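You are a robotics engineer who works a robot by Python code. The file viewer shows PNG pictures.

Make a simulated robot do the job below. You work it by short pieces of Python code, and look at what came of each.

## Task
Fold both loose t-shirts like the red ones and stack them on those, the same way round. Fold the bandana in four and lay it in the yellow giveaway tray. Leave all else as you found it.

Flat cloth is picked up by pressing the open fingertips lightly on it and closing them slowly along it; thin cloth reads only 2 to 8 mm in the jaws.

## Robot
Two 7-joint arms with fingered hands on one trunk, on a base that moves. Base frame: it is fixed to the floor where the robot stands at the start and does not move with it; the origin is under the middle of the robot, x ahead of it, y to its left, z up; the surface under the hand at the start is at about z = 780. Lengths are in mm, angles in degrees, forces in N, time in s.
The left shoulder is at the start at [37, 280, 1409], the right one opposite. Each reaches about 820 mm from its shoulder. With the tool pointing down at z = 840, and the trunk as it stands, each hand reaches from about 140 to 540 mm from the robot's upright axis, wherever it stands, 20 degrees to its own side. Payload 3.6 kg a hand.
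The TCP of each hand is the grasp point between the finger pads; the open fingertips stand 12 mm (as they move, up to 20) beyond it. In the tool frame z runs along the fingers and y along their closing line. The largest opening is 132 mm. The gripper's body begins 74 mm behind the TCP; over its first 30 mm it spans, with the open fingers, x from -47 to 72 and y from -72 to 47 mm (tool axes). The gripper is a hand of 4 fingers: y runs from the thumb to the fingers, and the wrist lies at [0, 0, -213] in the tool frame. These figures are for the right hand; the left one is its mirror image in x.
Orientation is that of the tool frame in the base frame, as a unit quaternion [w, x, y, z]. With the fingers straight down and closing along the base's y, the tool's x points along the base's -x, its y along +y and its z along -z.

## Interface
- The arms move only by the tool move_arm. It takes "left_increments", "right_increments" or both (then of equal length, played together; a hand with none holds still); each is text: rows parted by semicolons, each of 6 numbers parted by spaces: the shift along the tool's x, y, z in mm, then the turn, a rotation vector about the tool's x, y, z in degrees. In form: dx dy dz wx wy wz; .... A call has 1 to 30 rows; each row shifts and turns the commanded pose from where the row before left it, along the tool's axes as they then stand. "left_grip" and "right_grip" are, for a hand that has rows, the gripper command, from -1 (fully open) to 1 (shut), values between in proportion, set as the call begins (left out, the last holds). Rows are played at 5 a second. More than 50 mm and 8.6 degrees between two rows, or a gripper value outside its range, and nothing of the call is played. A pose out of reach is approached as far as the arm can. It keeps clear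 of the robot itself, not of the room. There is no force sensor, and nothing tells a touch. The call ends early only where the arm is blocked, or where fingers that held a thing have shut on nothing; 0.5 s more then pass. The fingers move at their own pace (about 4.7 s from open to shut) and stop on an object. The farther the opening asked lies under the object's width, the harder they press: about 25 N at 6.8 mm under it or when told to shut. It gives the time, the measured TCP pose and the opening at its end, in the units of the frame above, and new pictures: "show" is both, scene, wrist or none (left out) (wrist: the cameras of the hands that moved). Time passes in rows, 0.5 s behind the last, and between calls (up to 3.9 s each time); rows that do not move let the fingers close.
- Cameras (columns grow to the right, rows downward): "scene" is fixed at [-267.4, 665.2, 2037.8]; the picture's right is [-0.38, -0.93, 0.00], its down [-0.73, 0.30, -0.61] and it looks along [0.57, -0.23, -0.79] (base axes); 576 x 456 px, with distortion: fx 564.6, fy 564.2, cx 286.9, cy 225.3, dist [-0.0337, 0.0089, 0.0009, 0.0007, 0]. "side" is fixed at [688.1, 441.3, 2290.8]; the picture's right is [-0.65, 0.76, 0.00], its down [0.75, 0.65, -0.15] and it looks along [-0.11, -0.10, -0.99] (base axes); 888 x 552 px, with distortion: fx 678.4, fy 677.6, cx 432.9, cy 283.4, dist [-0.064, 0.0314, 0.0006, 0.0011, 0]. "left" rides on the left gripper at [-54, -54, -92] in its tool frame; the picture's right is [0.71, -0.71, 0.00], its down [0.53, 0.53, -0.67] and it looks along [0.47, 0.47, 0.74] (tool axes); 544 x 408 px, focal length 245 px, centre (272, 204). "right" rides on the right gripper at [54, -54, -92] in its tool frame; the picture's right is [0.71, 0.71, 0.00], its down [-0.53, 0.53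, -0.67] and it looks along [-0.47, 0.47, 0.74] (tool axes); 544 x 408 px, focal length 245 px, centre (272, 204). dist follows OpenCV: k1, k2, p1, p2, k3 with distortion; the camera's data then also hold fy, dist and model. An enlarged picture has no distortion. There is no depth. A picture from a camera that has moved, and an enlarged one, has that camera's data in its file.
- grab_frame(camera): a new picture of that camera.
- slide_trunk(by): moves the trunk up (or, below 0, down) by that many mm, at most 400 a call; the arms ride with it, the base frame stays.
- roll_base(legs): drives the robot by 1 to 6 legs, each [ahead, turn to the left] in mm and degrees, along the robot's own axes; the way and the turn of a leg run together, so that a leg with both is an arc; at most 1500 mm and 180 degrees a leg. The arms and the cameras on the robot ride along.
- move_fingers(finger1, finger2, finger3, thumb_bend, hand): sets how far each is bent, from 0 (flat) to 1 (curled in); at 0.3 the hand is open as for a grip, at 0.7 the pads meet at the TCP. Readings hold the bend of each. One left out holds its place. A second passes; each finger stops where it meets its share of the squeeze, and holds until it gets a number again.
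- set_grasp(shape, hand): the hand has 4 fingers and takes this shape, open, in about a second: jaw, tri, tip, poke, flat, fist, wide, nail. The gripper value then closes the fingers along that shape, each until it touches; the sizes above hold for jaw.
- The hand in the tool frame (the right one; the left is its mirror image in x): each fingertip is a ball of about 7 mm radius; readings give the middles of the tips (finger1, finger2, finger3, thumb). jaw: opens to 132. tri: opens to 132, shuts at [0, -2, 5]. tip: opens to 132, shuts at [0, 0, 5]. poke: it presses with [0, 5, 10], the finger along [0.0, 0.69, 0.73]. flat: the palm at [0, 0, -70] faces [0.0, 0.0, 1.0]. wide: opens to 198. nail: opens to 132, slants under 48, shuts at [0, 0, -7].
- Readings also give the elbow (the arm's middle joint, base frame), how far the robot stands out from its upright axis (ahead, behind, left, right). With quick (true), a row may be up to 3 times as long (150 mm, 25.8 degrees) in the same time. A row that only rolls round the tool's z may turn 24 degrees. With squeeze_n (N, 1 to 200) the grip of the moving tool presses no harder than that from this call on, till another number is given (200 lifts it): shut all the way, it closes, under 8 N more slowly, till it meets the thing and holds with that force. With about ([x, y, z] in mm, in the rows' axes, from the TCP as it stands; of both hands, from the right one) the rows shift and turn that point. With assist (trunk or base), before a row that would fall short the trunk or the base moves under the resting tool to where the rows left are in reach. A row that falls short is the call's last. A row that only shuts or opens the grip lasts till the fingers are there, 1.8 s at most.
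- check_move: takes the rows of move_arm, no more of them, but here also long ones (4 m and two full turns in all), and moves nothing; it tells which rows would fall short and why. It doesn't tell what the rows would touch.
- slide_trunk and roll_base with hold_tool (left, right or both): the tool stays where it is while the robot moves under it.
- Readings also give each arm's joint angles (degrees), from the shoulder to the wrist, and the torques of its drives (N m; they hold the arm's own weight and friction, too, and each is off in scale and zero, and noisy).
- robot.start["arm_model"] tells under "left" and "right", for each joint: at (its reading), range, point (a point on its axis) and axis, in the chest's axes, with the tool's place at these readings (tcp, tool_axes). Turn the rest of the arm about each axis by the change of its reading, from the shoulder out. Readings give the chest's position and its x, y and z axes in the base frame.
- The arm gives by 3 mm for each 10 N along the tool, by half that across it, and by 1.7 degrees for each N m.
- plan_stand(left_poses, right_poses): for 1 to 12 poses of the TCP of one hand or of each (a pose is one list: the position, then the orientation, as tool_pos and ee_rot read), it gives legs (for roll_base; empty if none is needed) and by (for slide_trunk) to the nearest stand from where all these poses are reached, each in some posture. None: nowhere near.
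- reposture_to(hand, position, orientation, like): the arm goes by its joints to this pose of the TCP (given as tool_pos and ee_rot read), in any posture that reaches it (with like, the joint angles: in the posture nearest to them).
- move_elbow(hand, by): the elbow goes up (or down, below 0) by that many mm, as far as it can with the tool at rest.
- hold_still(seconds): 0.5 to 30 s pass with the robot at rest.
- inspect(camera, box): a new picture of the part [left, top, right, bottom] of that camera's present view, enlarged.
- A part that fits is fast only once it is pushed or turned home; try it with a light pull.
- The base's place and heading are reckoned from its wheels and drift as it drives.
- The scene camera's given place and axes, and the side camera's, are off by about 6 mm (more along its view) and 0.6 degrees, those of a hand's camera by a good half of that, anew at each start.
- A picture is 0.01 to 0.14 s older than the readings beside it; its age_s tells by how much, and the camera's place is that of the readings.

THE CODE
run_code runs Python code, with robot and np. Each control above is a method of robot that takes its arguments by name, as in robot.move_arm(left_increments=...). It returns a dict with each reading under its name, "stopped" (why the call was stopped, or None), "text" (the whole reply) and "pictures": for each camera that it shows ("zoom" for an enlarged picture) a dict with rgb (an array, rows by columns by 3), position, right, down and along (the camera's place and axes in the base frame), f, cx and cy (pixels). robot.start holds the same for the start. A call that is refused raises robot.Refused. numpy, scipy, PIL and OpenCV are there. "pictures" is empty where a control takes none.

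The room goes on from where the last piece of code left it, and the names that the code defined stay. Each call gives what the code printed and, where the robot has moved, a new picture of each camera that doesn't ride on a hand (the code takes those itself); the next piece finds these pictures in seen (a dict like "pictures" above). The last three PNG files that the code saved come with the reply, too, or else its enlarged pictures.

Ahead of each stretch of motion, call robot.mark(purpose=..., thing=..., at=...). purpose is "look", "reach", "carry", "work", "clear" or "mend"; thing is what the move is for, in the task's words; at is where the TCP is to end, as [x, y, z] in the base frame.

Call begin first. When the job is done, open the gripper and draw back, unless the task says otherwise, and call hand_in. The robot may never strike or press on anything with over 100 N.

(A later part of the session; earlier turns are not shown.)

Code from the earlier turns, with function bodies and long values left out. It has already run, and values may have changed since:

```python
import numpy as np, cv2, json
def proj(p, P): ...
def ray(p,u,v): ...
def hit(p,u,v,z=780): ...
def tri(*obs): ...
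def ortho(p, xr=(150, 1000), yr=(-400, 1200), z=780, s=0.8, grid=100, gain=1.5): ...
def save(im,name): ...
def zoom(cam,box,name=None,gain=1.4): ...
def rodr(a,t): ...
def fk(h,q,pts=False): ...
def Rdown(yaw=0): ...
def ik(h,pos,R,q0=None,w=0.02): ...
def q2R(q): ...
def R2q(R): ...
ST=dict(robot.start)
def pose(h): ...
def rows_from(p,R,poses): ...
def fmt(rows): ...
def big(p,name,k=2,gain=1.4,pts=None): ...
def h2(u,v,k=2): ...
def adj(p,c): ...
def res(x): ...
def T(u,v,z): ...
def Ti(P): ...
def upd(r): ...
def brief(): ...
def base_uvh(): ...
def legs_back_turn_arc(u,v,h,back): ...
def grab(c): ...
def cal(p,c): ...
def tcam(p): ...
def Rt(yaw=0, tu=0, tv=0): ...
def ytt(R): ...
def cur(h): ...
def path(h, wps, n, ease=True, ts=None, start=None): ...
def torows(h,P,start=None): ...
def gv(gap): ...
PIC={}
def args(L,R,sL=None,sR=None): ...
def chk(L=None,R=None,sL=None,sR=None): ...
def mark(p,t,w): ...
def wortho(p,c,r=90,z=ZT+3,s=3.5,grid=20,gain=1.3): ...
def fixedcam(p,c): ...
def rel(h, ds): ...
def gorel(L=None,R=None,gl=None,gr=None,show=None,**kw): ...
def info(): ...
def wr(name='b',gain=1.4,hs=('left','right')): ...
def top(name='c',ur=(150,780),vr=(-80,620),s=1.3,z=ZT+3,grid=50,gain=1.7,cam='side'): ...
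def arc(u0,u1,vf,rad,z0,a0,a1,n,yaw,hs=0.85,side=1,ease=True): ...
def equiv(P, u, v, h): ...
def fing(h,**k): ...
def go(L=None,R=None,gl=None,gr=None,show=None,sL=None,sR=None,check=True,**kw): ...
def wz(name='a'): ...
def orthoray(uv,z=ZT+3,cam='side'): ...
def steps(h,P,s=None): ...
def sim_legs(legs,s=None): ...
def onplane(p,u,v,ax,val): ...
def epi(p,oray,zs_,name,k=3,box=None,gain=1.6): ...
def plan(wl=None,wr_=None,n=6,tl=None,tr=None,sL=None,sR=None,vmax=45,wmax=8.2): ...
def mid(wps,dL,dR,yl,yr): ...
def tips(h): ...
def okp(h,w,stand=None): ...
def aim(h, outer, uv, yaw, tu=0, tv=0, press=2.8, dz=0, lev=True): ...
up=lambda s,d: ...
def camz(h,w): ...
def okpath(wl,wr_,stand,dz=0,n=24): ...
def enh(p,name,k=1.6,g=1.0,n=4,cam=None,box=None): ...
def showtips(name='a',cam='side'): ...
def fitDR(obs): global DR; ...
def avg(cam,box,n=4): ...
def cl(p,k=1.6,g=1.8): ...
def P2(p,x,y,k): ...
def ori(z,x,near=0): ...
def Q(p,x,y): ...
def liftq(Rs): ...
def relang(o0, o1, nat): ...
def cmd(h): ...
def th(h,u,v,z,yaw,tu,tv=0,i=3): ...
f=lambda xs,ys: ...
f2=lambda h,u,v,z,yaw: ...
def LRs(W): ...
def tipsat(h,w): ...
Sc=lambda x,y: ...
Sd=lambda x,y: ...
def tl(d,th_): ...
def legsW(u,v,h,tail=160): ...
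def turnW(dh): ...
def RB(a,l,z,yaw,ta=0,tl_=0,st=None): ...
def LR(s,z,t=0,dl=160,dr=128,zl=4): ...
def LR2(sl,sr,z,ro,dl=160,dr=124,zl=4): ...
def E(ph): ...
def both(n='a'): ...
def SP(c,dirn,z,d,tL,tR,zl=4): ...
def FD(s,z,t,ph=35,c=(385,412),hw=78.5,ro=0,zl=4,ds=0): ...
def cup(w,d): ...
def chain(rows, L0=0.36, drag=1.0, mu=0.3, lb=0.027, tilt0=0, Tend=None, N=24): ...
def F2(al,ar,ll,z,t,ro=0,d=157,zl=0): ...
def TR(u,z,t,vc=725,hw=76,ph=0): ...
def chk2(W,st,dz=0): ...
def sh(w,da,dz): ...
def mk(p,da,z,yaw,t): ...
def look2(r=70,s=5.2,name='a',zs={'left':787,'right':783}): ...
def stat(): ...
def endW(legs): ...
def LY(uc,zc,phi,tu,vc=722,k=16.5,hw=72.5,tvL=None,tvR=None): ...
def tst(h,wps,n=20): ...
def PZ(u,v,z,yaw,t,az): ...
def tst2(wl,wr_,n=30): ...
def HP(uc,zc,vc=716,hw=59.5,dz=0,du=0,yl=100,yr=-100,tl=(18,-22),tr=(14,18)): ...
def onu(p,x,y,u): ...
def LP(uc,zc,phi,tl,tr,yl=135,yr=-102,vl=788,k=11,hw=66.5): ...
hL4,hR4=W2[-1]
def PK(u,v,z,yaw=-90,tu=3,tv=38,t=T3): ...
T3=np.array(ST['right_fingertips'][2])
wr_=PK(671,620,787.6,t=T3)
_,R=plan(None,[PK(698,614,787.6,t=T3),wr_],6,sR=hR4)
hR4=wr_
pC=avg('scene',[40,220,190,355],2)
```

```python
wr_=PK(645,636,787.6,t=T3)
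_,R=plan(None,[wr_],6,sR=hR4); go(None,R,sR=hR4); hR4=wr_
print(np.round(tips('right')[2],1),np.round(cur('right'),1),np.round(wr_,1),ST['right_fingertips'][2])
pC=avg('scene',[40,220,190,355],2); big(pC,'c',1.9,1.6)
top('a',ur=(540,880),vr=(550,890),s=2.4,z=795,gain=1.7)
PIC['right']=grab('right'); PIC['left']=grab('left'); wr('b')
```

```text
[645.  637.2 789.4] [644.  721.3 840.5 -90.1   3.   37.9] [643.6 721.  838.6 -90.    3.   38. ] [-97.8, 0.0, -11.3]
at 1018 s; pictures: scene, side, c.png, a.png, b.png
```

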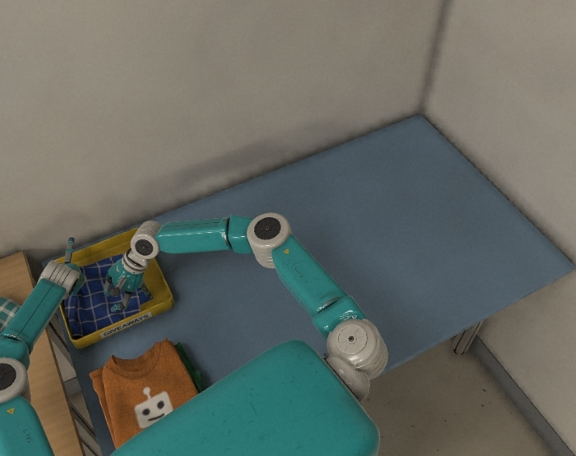

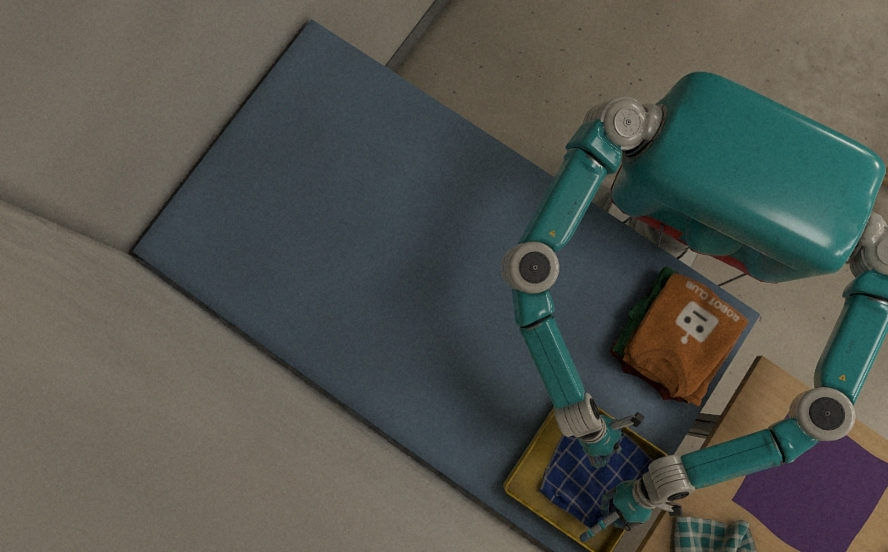

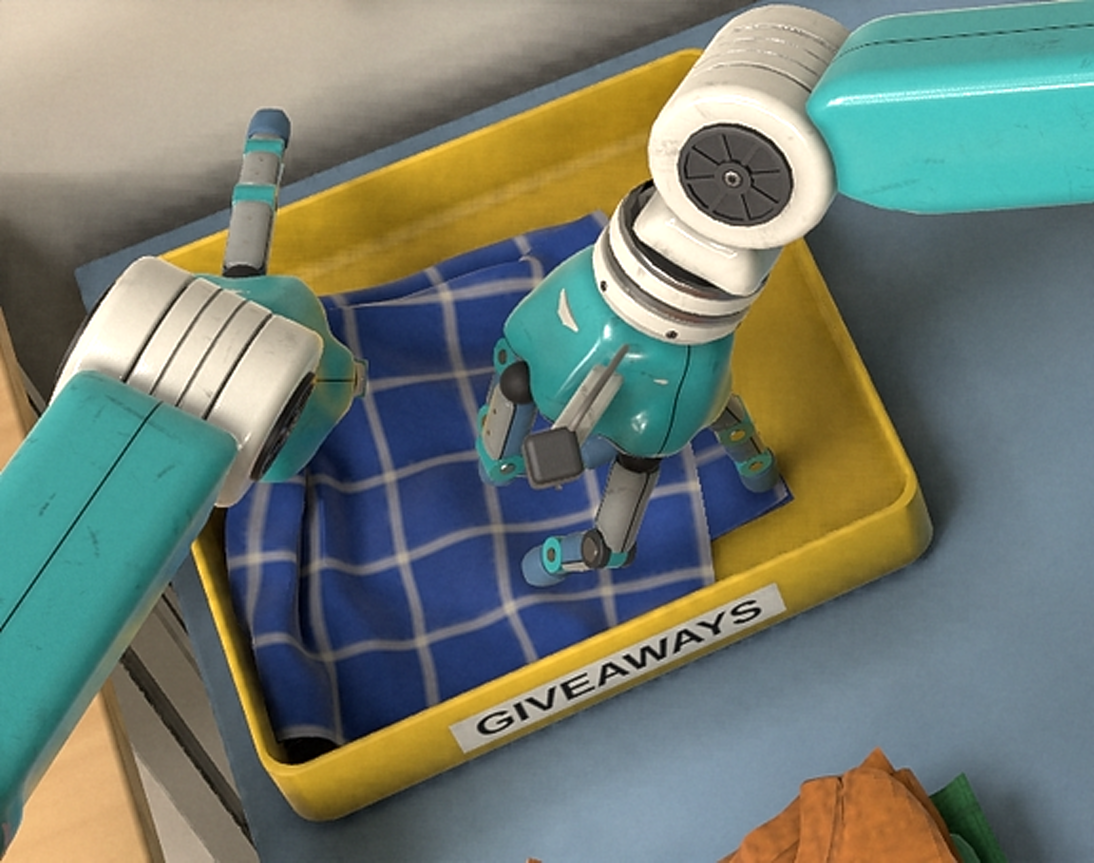

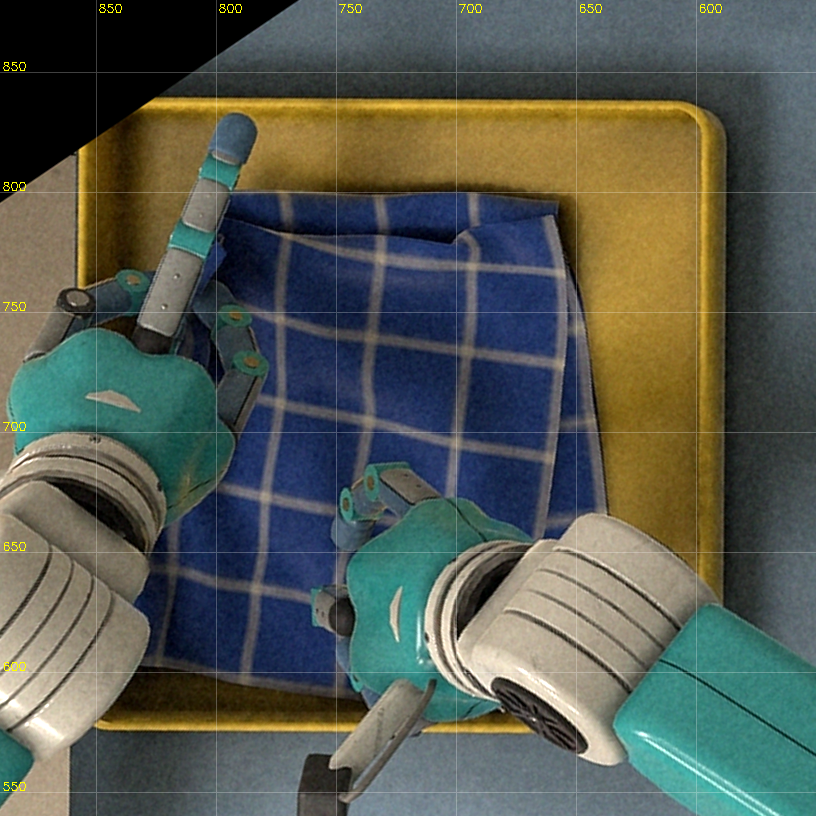

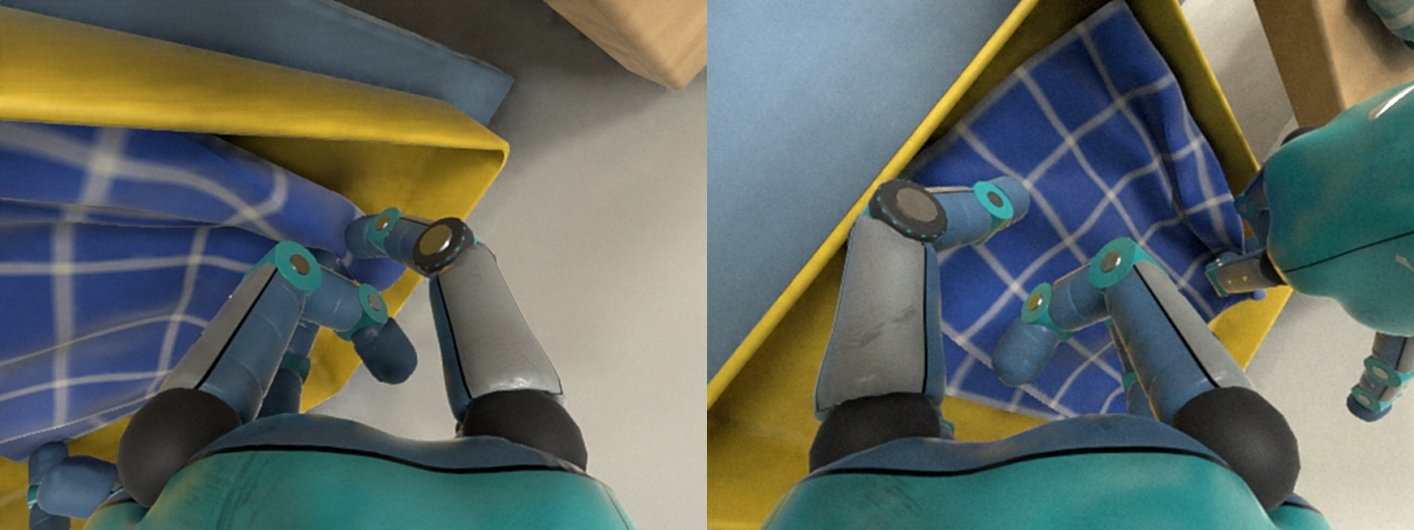

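```python
wr_=PK(624,645,787.6,tu=-8,t=T3)
print(tst2(None,[wr_]),np.round(tipsat('right',np.array(wr_)),0))
mark('work','bandana',wr_)
_,R=plan(None,[wr_],6,sR=hR4)
R=np.array([PK(645+(624-645)*s,636+9*s,787.6,tu=3-11*s,t=T3) for s in np.linspace(0,1,7)[1:]])
go(None,R,sR=hR4); hR4=wr_
print(np.round(tips('right')[2],1),np.round(cur('right'),1),np.round(wr_,1),ST['right_fingertips'][2])
pC=avg('scene',[40,220,190,355],2); big(pC,'c',1.9,1.6)
top('a',ur=(540,880),vr=(550,890),s=2.4,z=795,gain=1.7)
PIC['right']=grab('right'); PIC['left']=grab('left'); wr('b')
```

```text
ok [[631. 693. 858.]
 [649. 734. 832.]
 [624. 646. 787.]
 [603. 733. 838.]]
[623.3 646.5 789.7] [626.  730.8 840.5 -89.9  -8.1  37.7] [626.5 730.  838.6 -90.   -8.   38. ] [-97.8, 0.0, -11.3]
at 1020 s; pictures: scene, side, c.png, a.png, b.png
```

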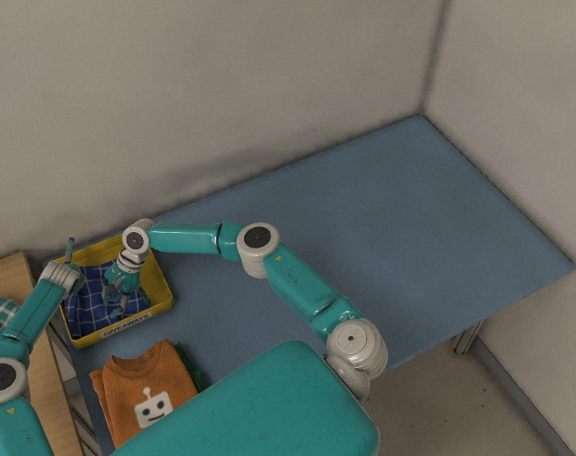

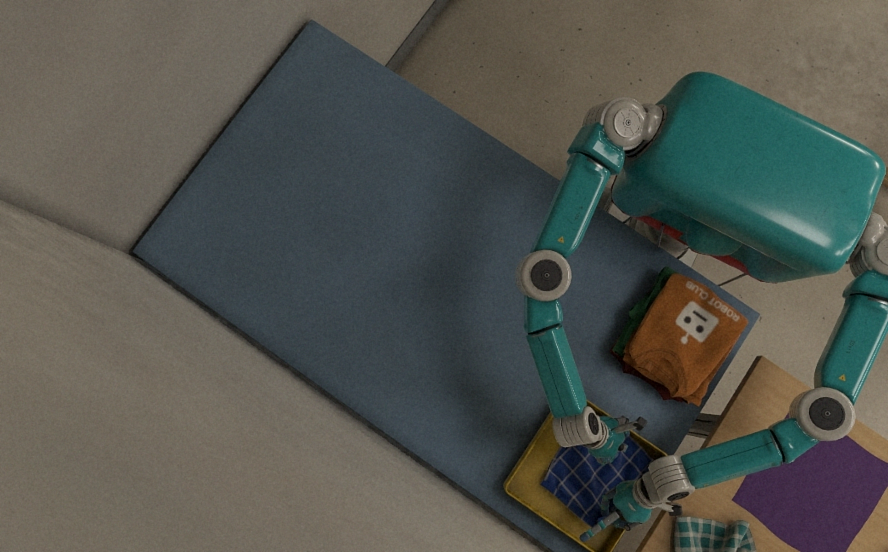

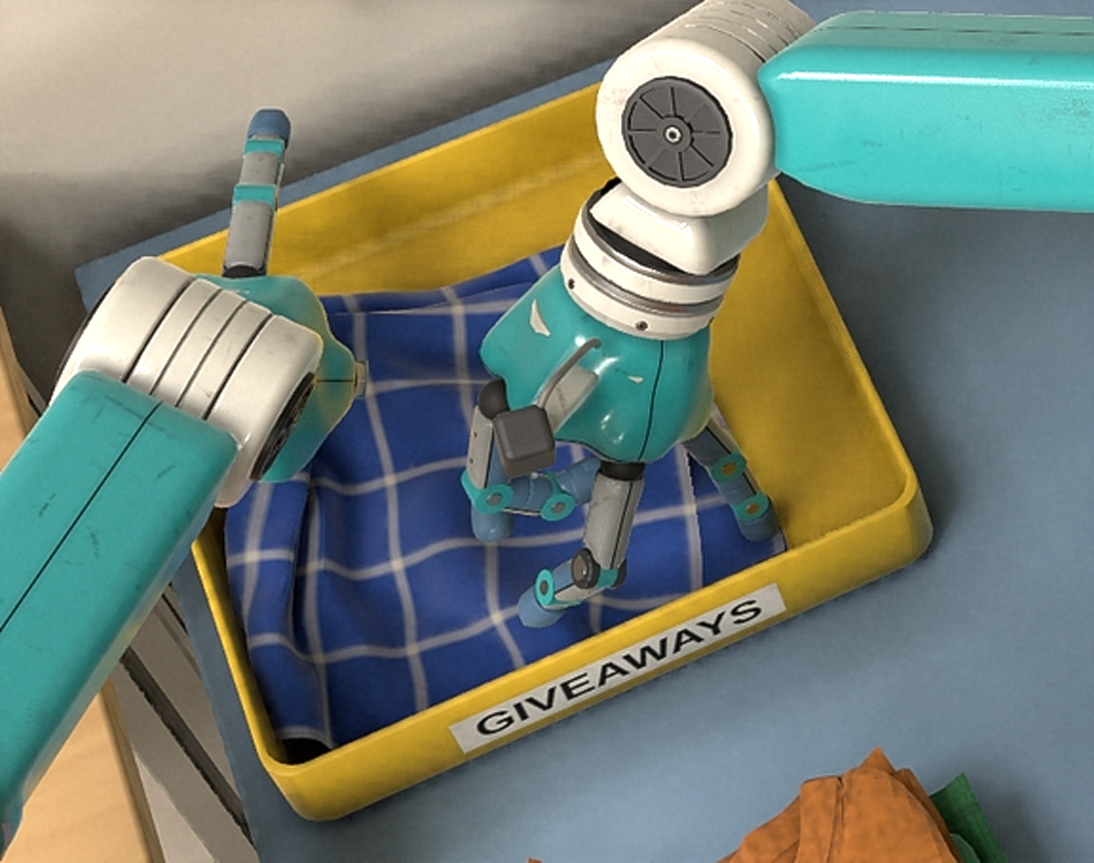

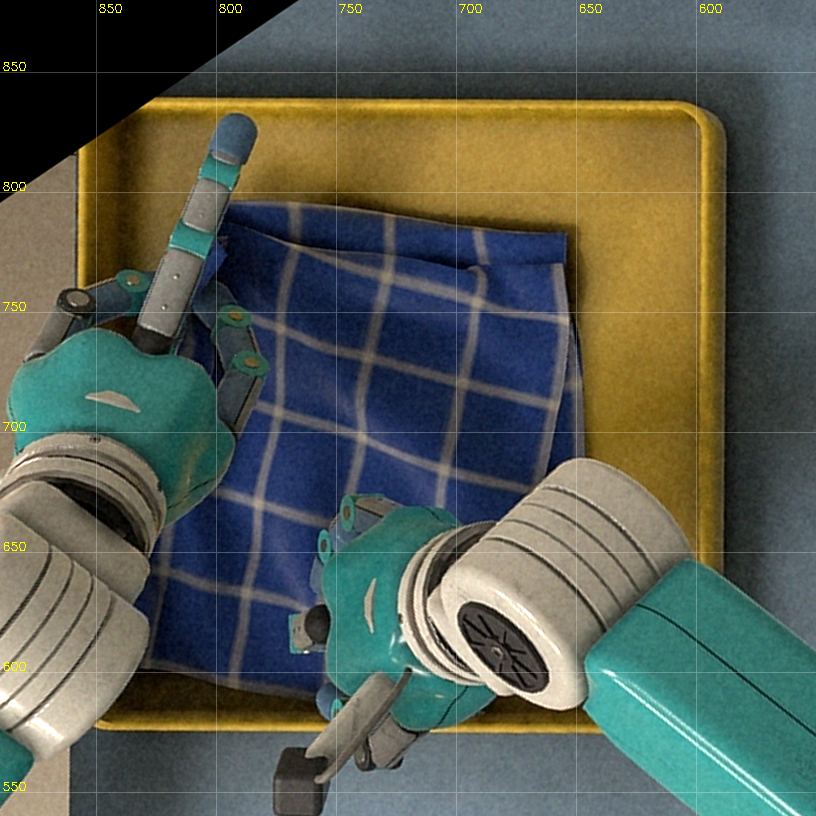

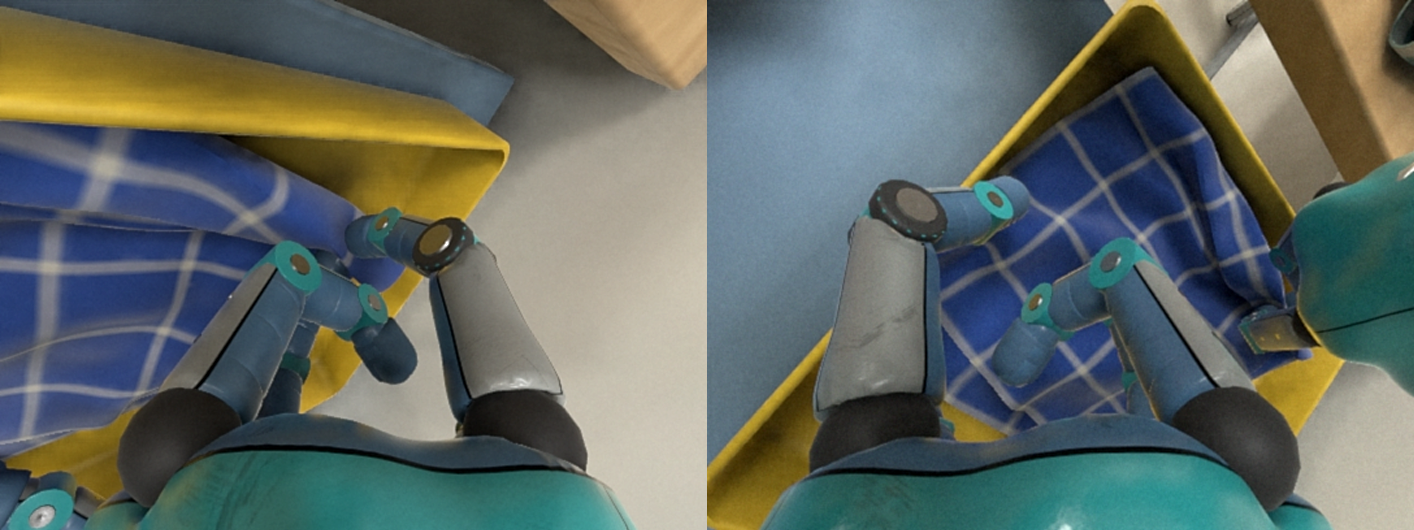

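```python
def PKa(u,v,z,az,t,tt=T3): return PK(u,v,z,yaw=az-180,tu=t*np.cos(np.radians(az)),tv=t*np.sin(np.radians(az)),t=tt)
for az,t_ in[(100,55),(115,52),(130,50),(110,65)]:
    pr=PKa(624,645,787.6,az,t_)
    for azl,tl_,u0,u1 in[(-45,35,705,750),(-35,38,720,765),(-30,42,735,780)]:
        s0=PZ(u0,688,796,azl+180,tl_,azl); s1=PZ(u1,682,796,azl+180,tl_,azl)
        print(az,t_,azl,tl_,u0,tst2([hL4,PZ(740,750,850,150,36,-25),up(s0,25),s0,s1],[pr,pr,pr,pr,pr]) if False else tst2([up(hL4,1),PZ(740,750,850,150,36,-25),up(s0,25),s0,s1],[pr,up(pr,.01)],n=30)) if False else None
        L=path('left',[up(hL4,.1),PZ(740,750,850,150,36,-25),up(s0,25),s0,s1],30,ts=[.3,.5,.7,.8,1]); R=path('right',[pr,up(pr,.01)],30,ts=[.3,1])
        t2=robot.check_move(**args(L,R))['text']
        print(az,t_,azl,tl_,u0,'ok' if 'fall short' not in t2 else [l[:5]+l[l.find('short:')+6:][:120] for l in t2.split('\n') if 'fall short' in l])
```

```text
100 55 -45 35 705 ok
100 55 -35 38 720 ok
100 55 -30 42 735 ok
115 52 -45 35 705 ok
115 52 -35 38 720 ok
115 52 -30 42 735 ok
130 50 -45 35 705 ok
130 50 -35 38 720 ok
130 50 -30 42 735 ok
110 65 -45 35 705 ok
110 65 -35 38 720 ok
110 65 -30 42 735 ok
at 1020 s; pictures: scene, side
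```

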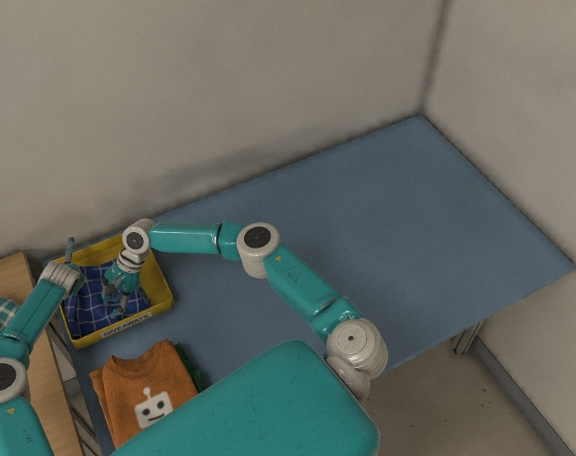

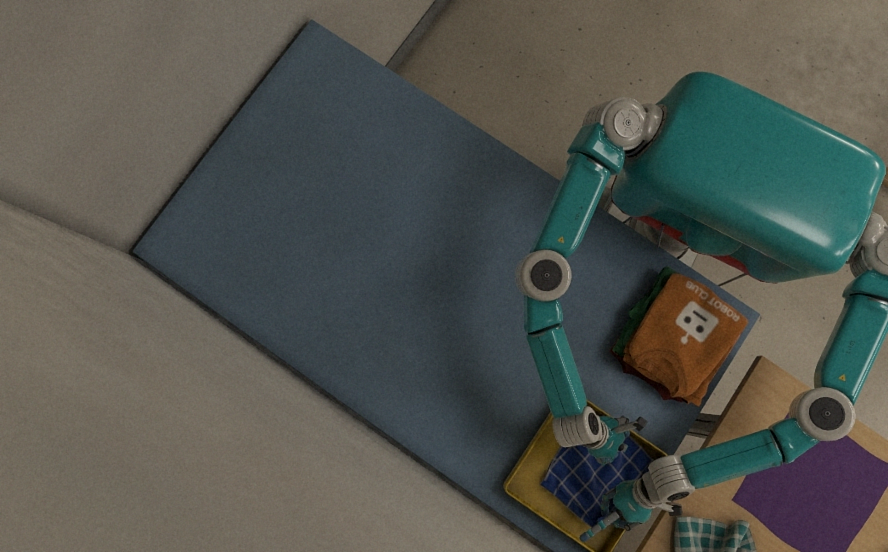

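```python
mark('clear','bandana',up(hL4,40))
fing('left',finger2=0.60,thumb_bend=0.57); fing('right',finger2=0.68,thumb_bend=0.67)
n=12; ss=np.clip(np.linspace(0,1,n+1)[1:]/0.6,0,1); ss=ss*ss*(3-2*ss)
e=np.array([65*np.cos(np.radians(100)),65*np.sin(np.radians(100))])
R=np.array([PK(624,645,787.6-1.0*s,yaw=-90+10*s,tu=-8+(e[0]+8)*s,tv=38+(e[1]-38)*s,t=T3) for s in ss])
s0=PZ(738,692,828,145,40,-34)
L=path('left',[PZ(758,790,868,152,37,-10),PZ(748,735,865,148,39,-28),s0],n,ts=[.3,.65,1],start=hL4)
print(steps('left',L,hL4),steps('right',R,hR4))
mark('reach','bandana',s0)
go(L,R,sL=hL4,sR=hR4,show='wrist'); hL4,hR4=s0,list(R[-1])
print(np.round(tips('right')[2],1),np.round(cur('right'),1),np.round(hR4,1),ST['right_fingertips'][2])
pC=avg('scene',[40,220,190,355],2); big(pC,'c',1.9,1.6)
top('a',ur=(540,880),vr=(550,890),s=2.4,z=795,gain=1.7); wr('b')
```

```text
left [1.0, 0.6, 0.0, 0.56] [[17.6, -0.7, -38.9], [0.1, 23.3, 4.8], [97.5, 0.2, -11.7], [0.3, -29.3, 5.5]]
right [1.0, 0.68, 0.0, 0.7] [[-17.5, 0.7, -38.4], [-0.1, 10.0, 5.5], [-97.8, 0.0, -11.3], [0.2, -9.0, 3.4]]
(np.float64(21.3), np.float64(4.2)) (np.float64(10.0), np.float64(5.9))
[623.5 645.9 790.3] [614.7 696.7 873.7 -80.  -11.2  63.8] [614.6 696.7 870.7 -80.  -11.3  64. ] [-97.4, -0.3, -11.2]
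at 1025 s; pictures: scene, side, c.png, a.png, b.png
```

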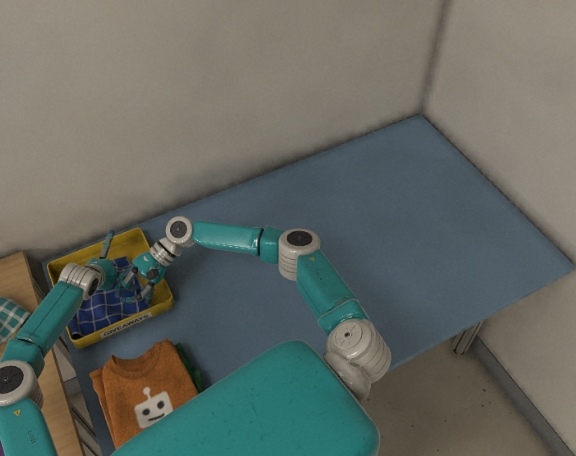

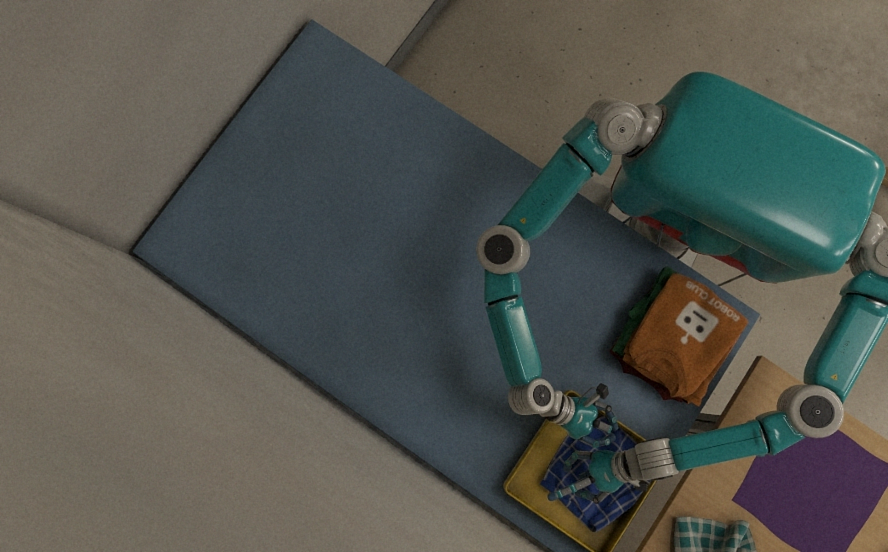

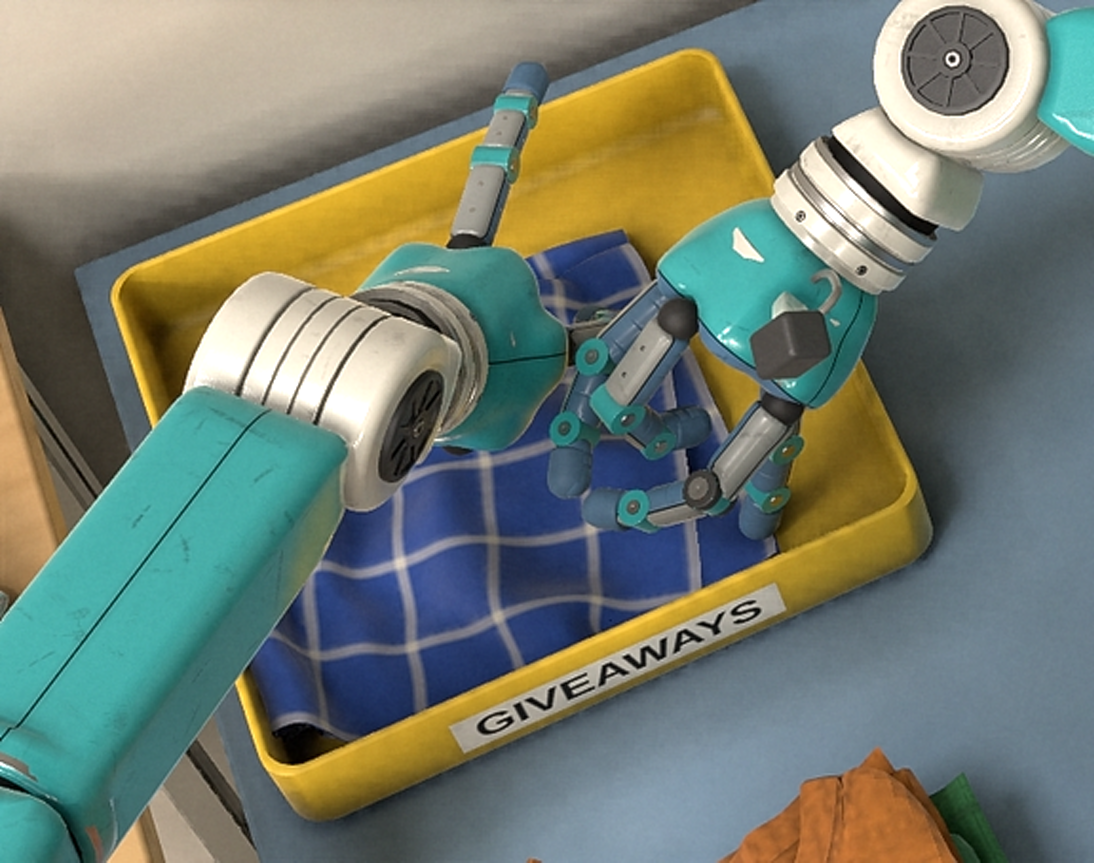

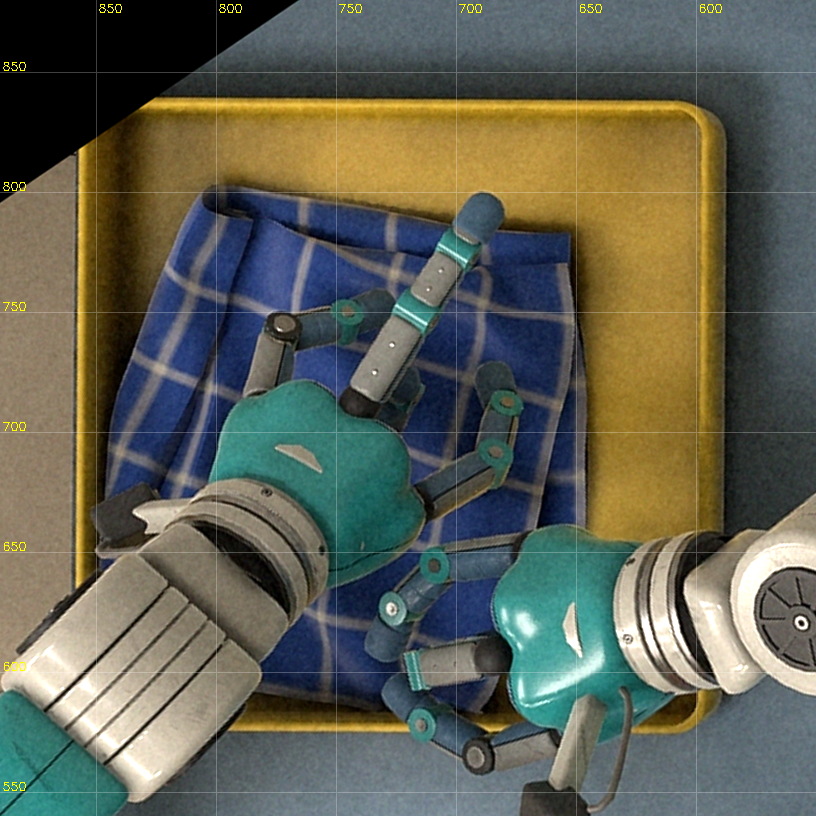

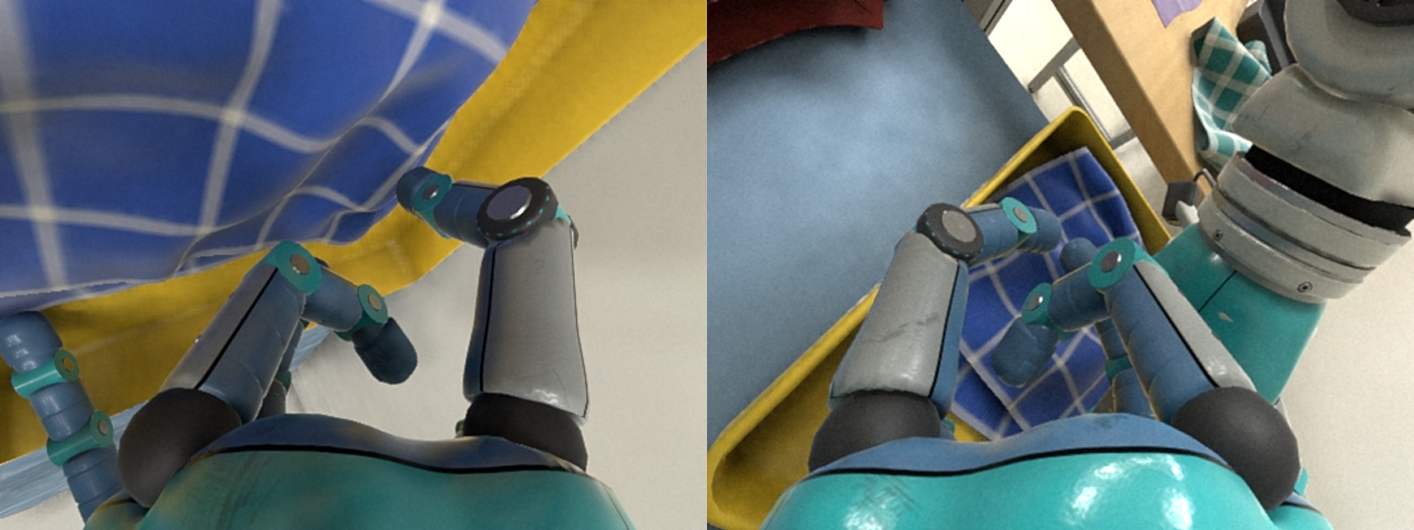

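```python
fing('left',thumb_bend=0.83)
T2=np.array(ST['left_fingertips'][1])
def PL(u,v,z,yaw=145,t=40,az=-34): return PK(u,v,z,yaw=yaw,tu=t*np.cos(np.radians(az)),tv=t*np.sin(np.radians(az)),t=T2)
wl=PL(737,672,794.0); print(np.round(tipsat('left',np.array(wl)),0), tst2([wl,PL(779,672,794,t=43)],None))
mark('work','bandana',wl)
L,_=plan([PL(736,672,803),wl],None,5,tl=[.55,1],sL=hL4); go(L,None,sL=hL4,show='wrist'); hL4=wl
print(np.round(tips('left'),1),np.round(cur('left'),1),np.round(wl,1),ST['left_fingertips'])
pS=avg('side',[520,420,630,540],2); big(pS,'a',1.4,1.9)
pC=avg('scene',[85,235,175,320],2); big(pC,'b',1.7,1.6)
```

```text
left [1.0, 0.6, 0.0, 0.86] [[17.6, -0.7, -38.9], [0.1, 23.3, 4.8], [97.5, 0.2, -11.7], [-0.3, 10.1, -8.0]]
[[738. 700. 839.]
 [737. 672. 794.]
 [802. 654. 869.]
 [737. 688. 804.]] ok
[[738.  699.3 841.5]
 [737.5 672.8 796.8]
 [802.  653.8 872.3]
 [736.2 686.5 807.4]] [747.4 692.4 800.4 145.3  33.4 -22.5] [747.7 692.9 797.9 145.   33.2 -22.4] [[17.6, -0.7, -38.9], [0.1, 21.8, 4.5], [97.5, 0.2, -11.7], [0.1, 11.2, -9.2]]
at 1027 s; pictures: scene, side, a.png, b.png
```

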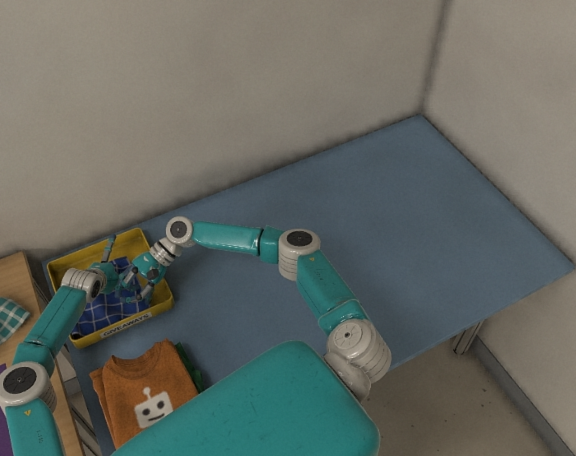

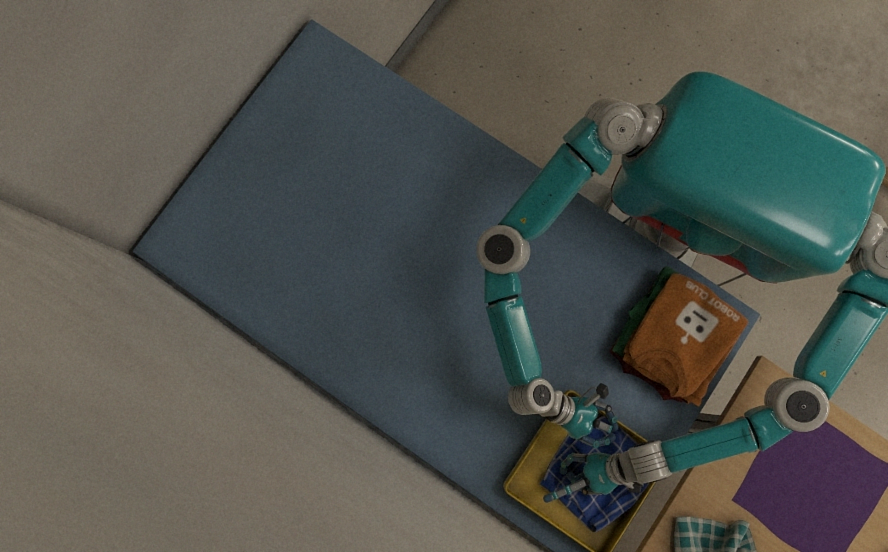

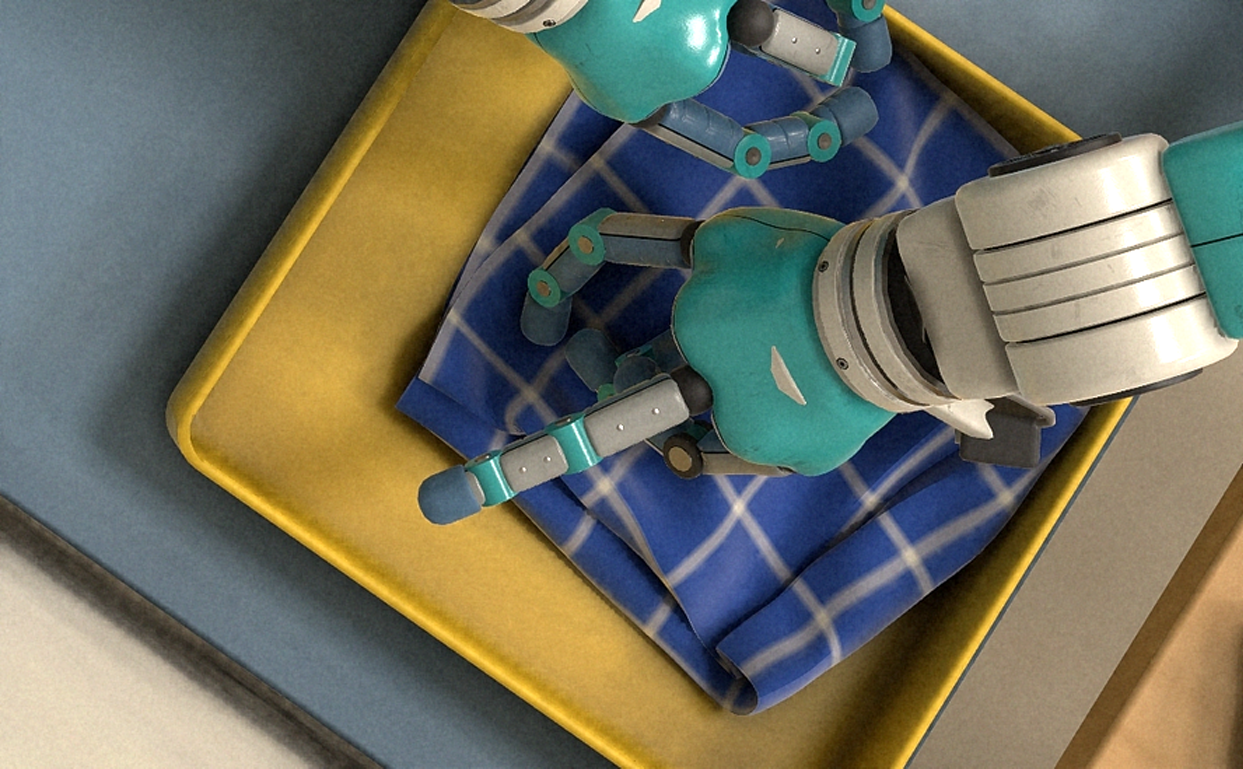

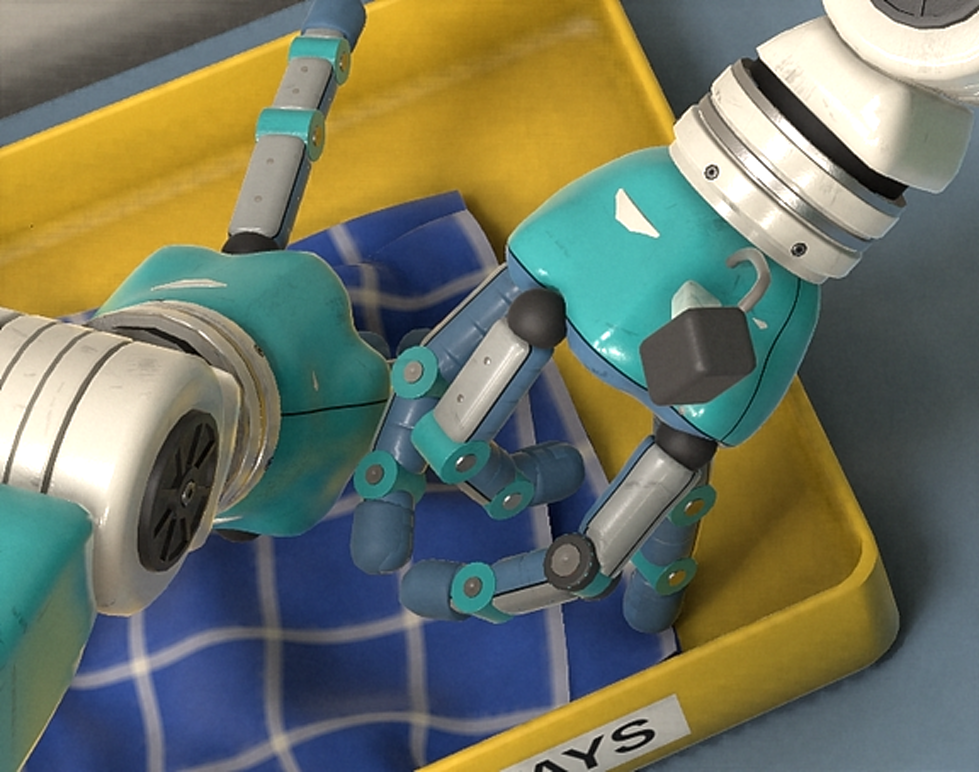

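```python
wl=PL(757,665,795.4,t=41.5)
mark('work','bandana',PL(777,660,795.4,t=43))
L,_=plan([PL(739,671.5,795.4),wl],None,5,sL=hL4); go(L,None,sL=hL4); hL4=wl
print(np.round(tips('left')[1],1),np.round(cur('left'),1),np.round(wl,1),ST['left_fingertips'][1]); print(np.round(tips('right')[2],1))
top('a',ur=(540,880),vr=(550,890),s=2.4,z=795,gain=1.7)
pC=avg('scene',[40,220,190,355],2); big(pC,'c',1.9,1.6)
```

```text
[757.4 666.9 796.6] [767.3 686.5 800.1 145.   34.2 -23.2] [767.6 686.  799.2 145.   34.4 -23.2] [0.1, 21.8, 4.5]
[623.8 646.1 790.3]
at 1029 s; pictures: scene, side, a.png, c.png
```

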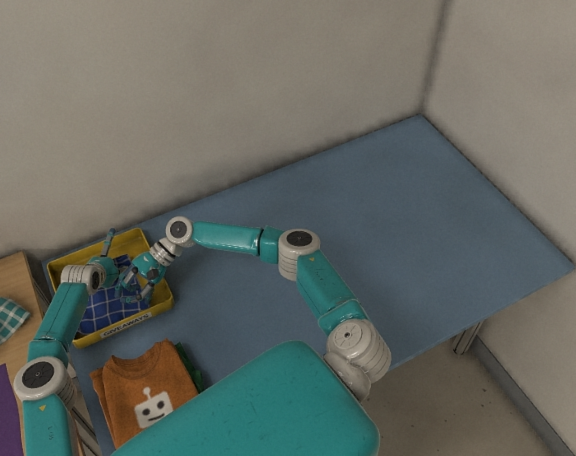

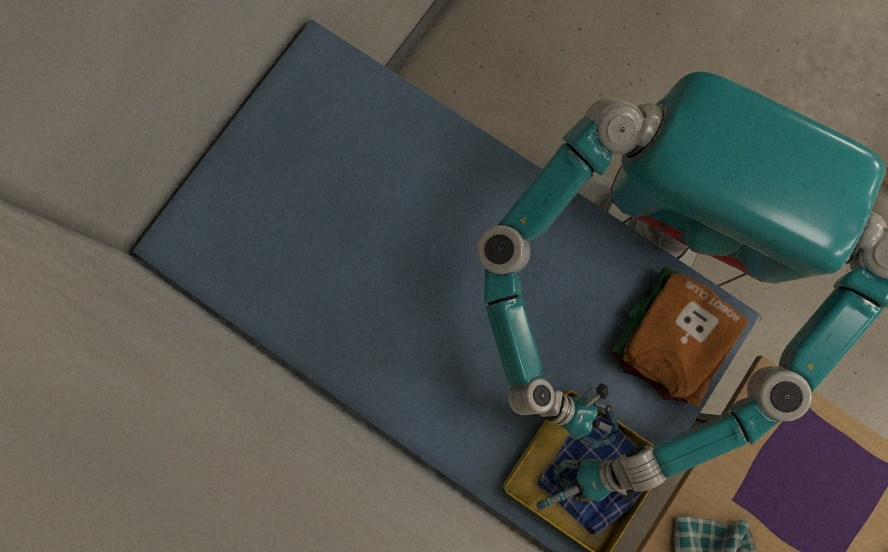

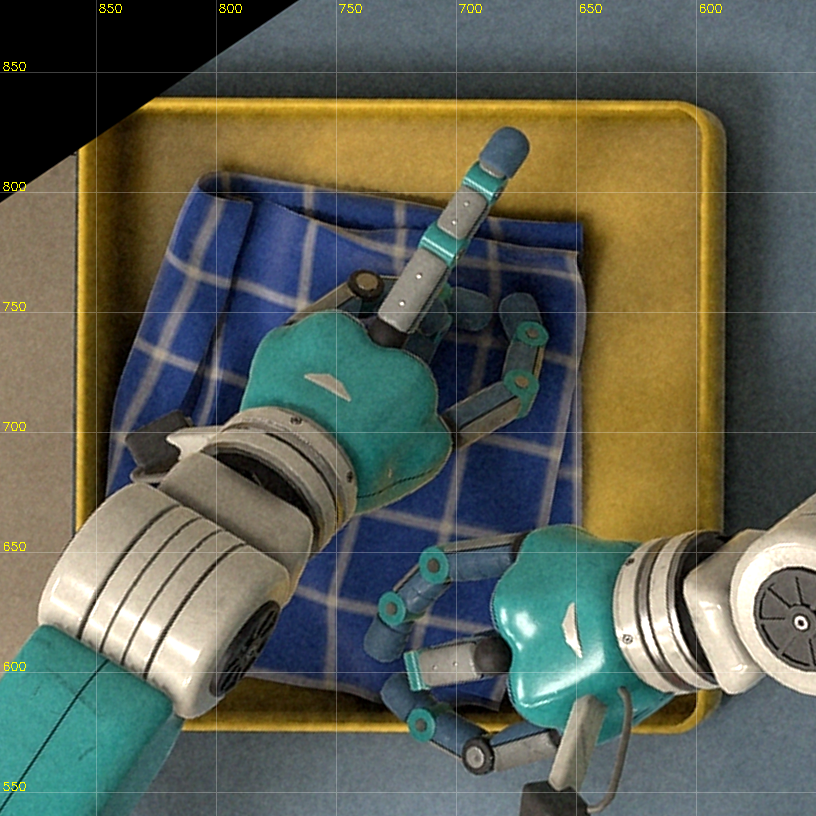

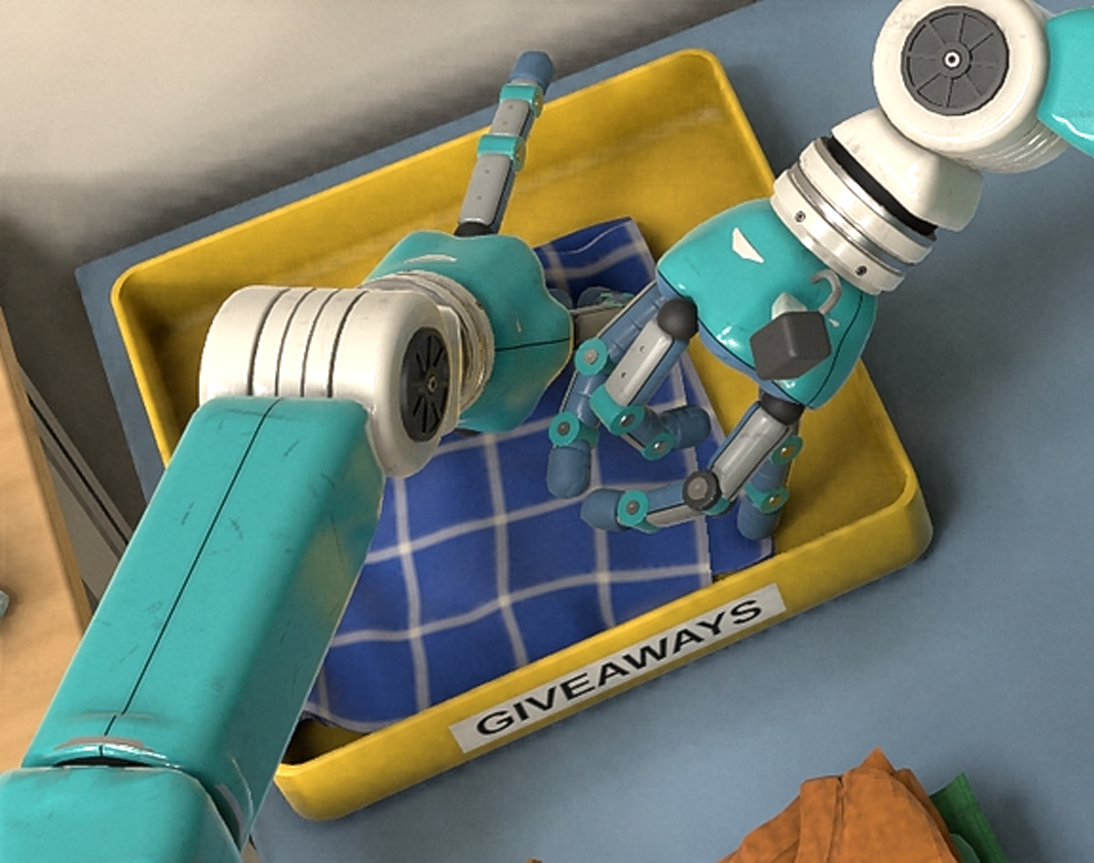

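```python
wl=PL(777,658,795.4,t=44)
L,_=plan([wl],None,5,sL=hL4); go(L,None,sL=hL4); hL4=wl
print(np.round(tips('left')[1],1),np.round(cur('left'),1),np.round(wl,1),ST['left_fingertips'][1]); print(np.round(tips('right')[2],1))
top('a',ur=(540,880),vr=(550,890),s=2.4,z=795,gain=1.7)
pC=avg('scene',[40,220,190,355],2); big(pC,'c',1.9,1.6)
PIC['right']=grab('right'); PIC['left']=grab('left'); wr('b')
```

```text
left hand would fall short: row 5 (row 5: the arm is stretched; short by 5.0 mm and 0.0 degrees; the last pose is in reach with the trunk moved by -50.0 mm; with assist the robot looks for a place from which the rows are in reach)
Traceback (most recent call last):
  File "code410", line 2, in <module>
    L,_=plan([wl],None,5,sL=hL4); go(L,None,sL=hL4); hL4=wl
                                  ~~^^^^^^^^^^^^^^^
  File "code30", line 4, in go
    if check and not chk(L,R,sL,sR): raise RuntimeError('out of reach')
                                     ^^^^^^^^^^^^^^^^^^^^^^^^^^^^^^^^^^
RuntimeError: out of reach
at 1029 s; pictures: scene, side
```

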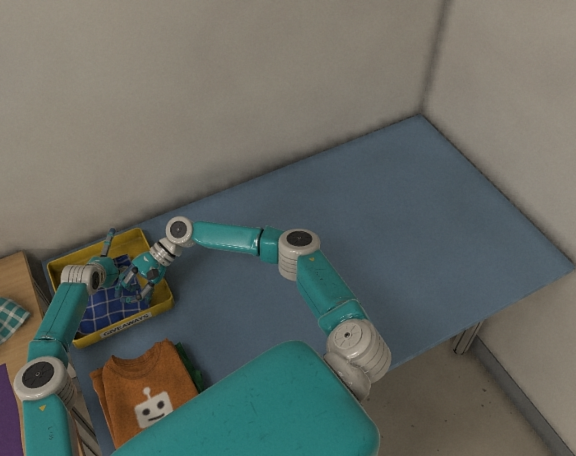

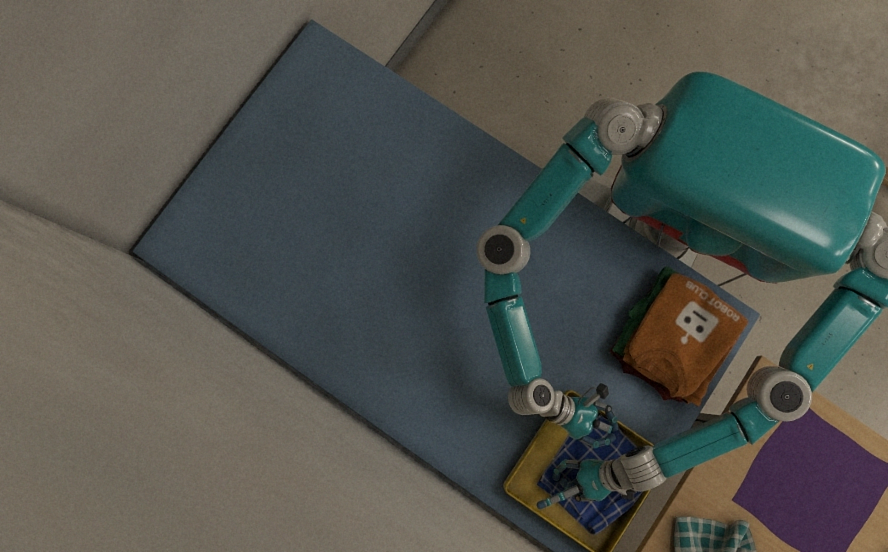

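```python
wl=PL(775,659,795.4,t=46,az=-27)
n=5; L=np.array([PL(757+18*s,665-6*s,795.4,t=41.5+4.5*s,az=-34+7*s) for s in np.linspace(0,1,n+1)[1:]])
go(L,None,sL=hL4); hL4=wl
print(np.round(tips('left')[1],1),np.round(cur('left'),1),np.round(wl,1),ST['left_fingertips'][1]); print(np.round(tips('right')[2],1))
top('a',ur=(540,880),vr=(550,890),s=2.4,z=795,gain=1.7)
pC=avg('scene',[40,220,190,355],2); big(pC,'c',1.9,1.6)
PIC['right']=grab('right'); PIC['left']=grab('left'); wr('b')
```

```text
[775.4 660.7 796.2] [784.2 680.6 801.3 145.1  40.9 -21.2] [784.4 680.1 801.  145.   41.  -20.9] [0.1, 21.8, 4.5]
[623.8 646.1 790.3]
at 1031 s; pictures: scene, side, a.png, c.png, b.png
```

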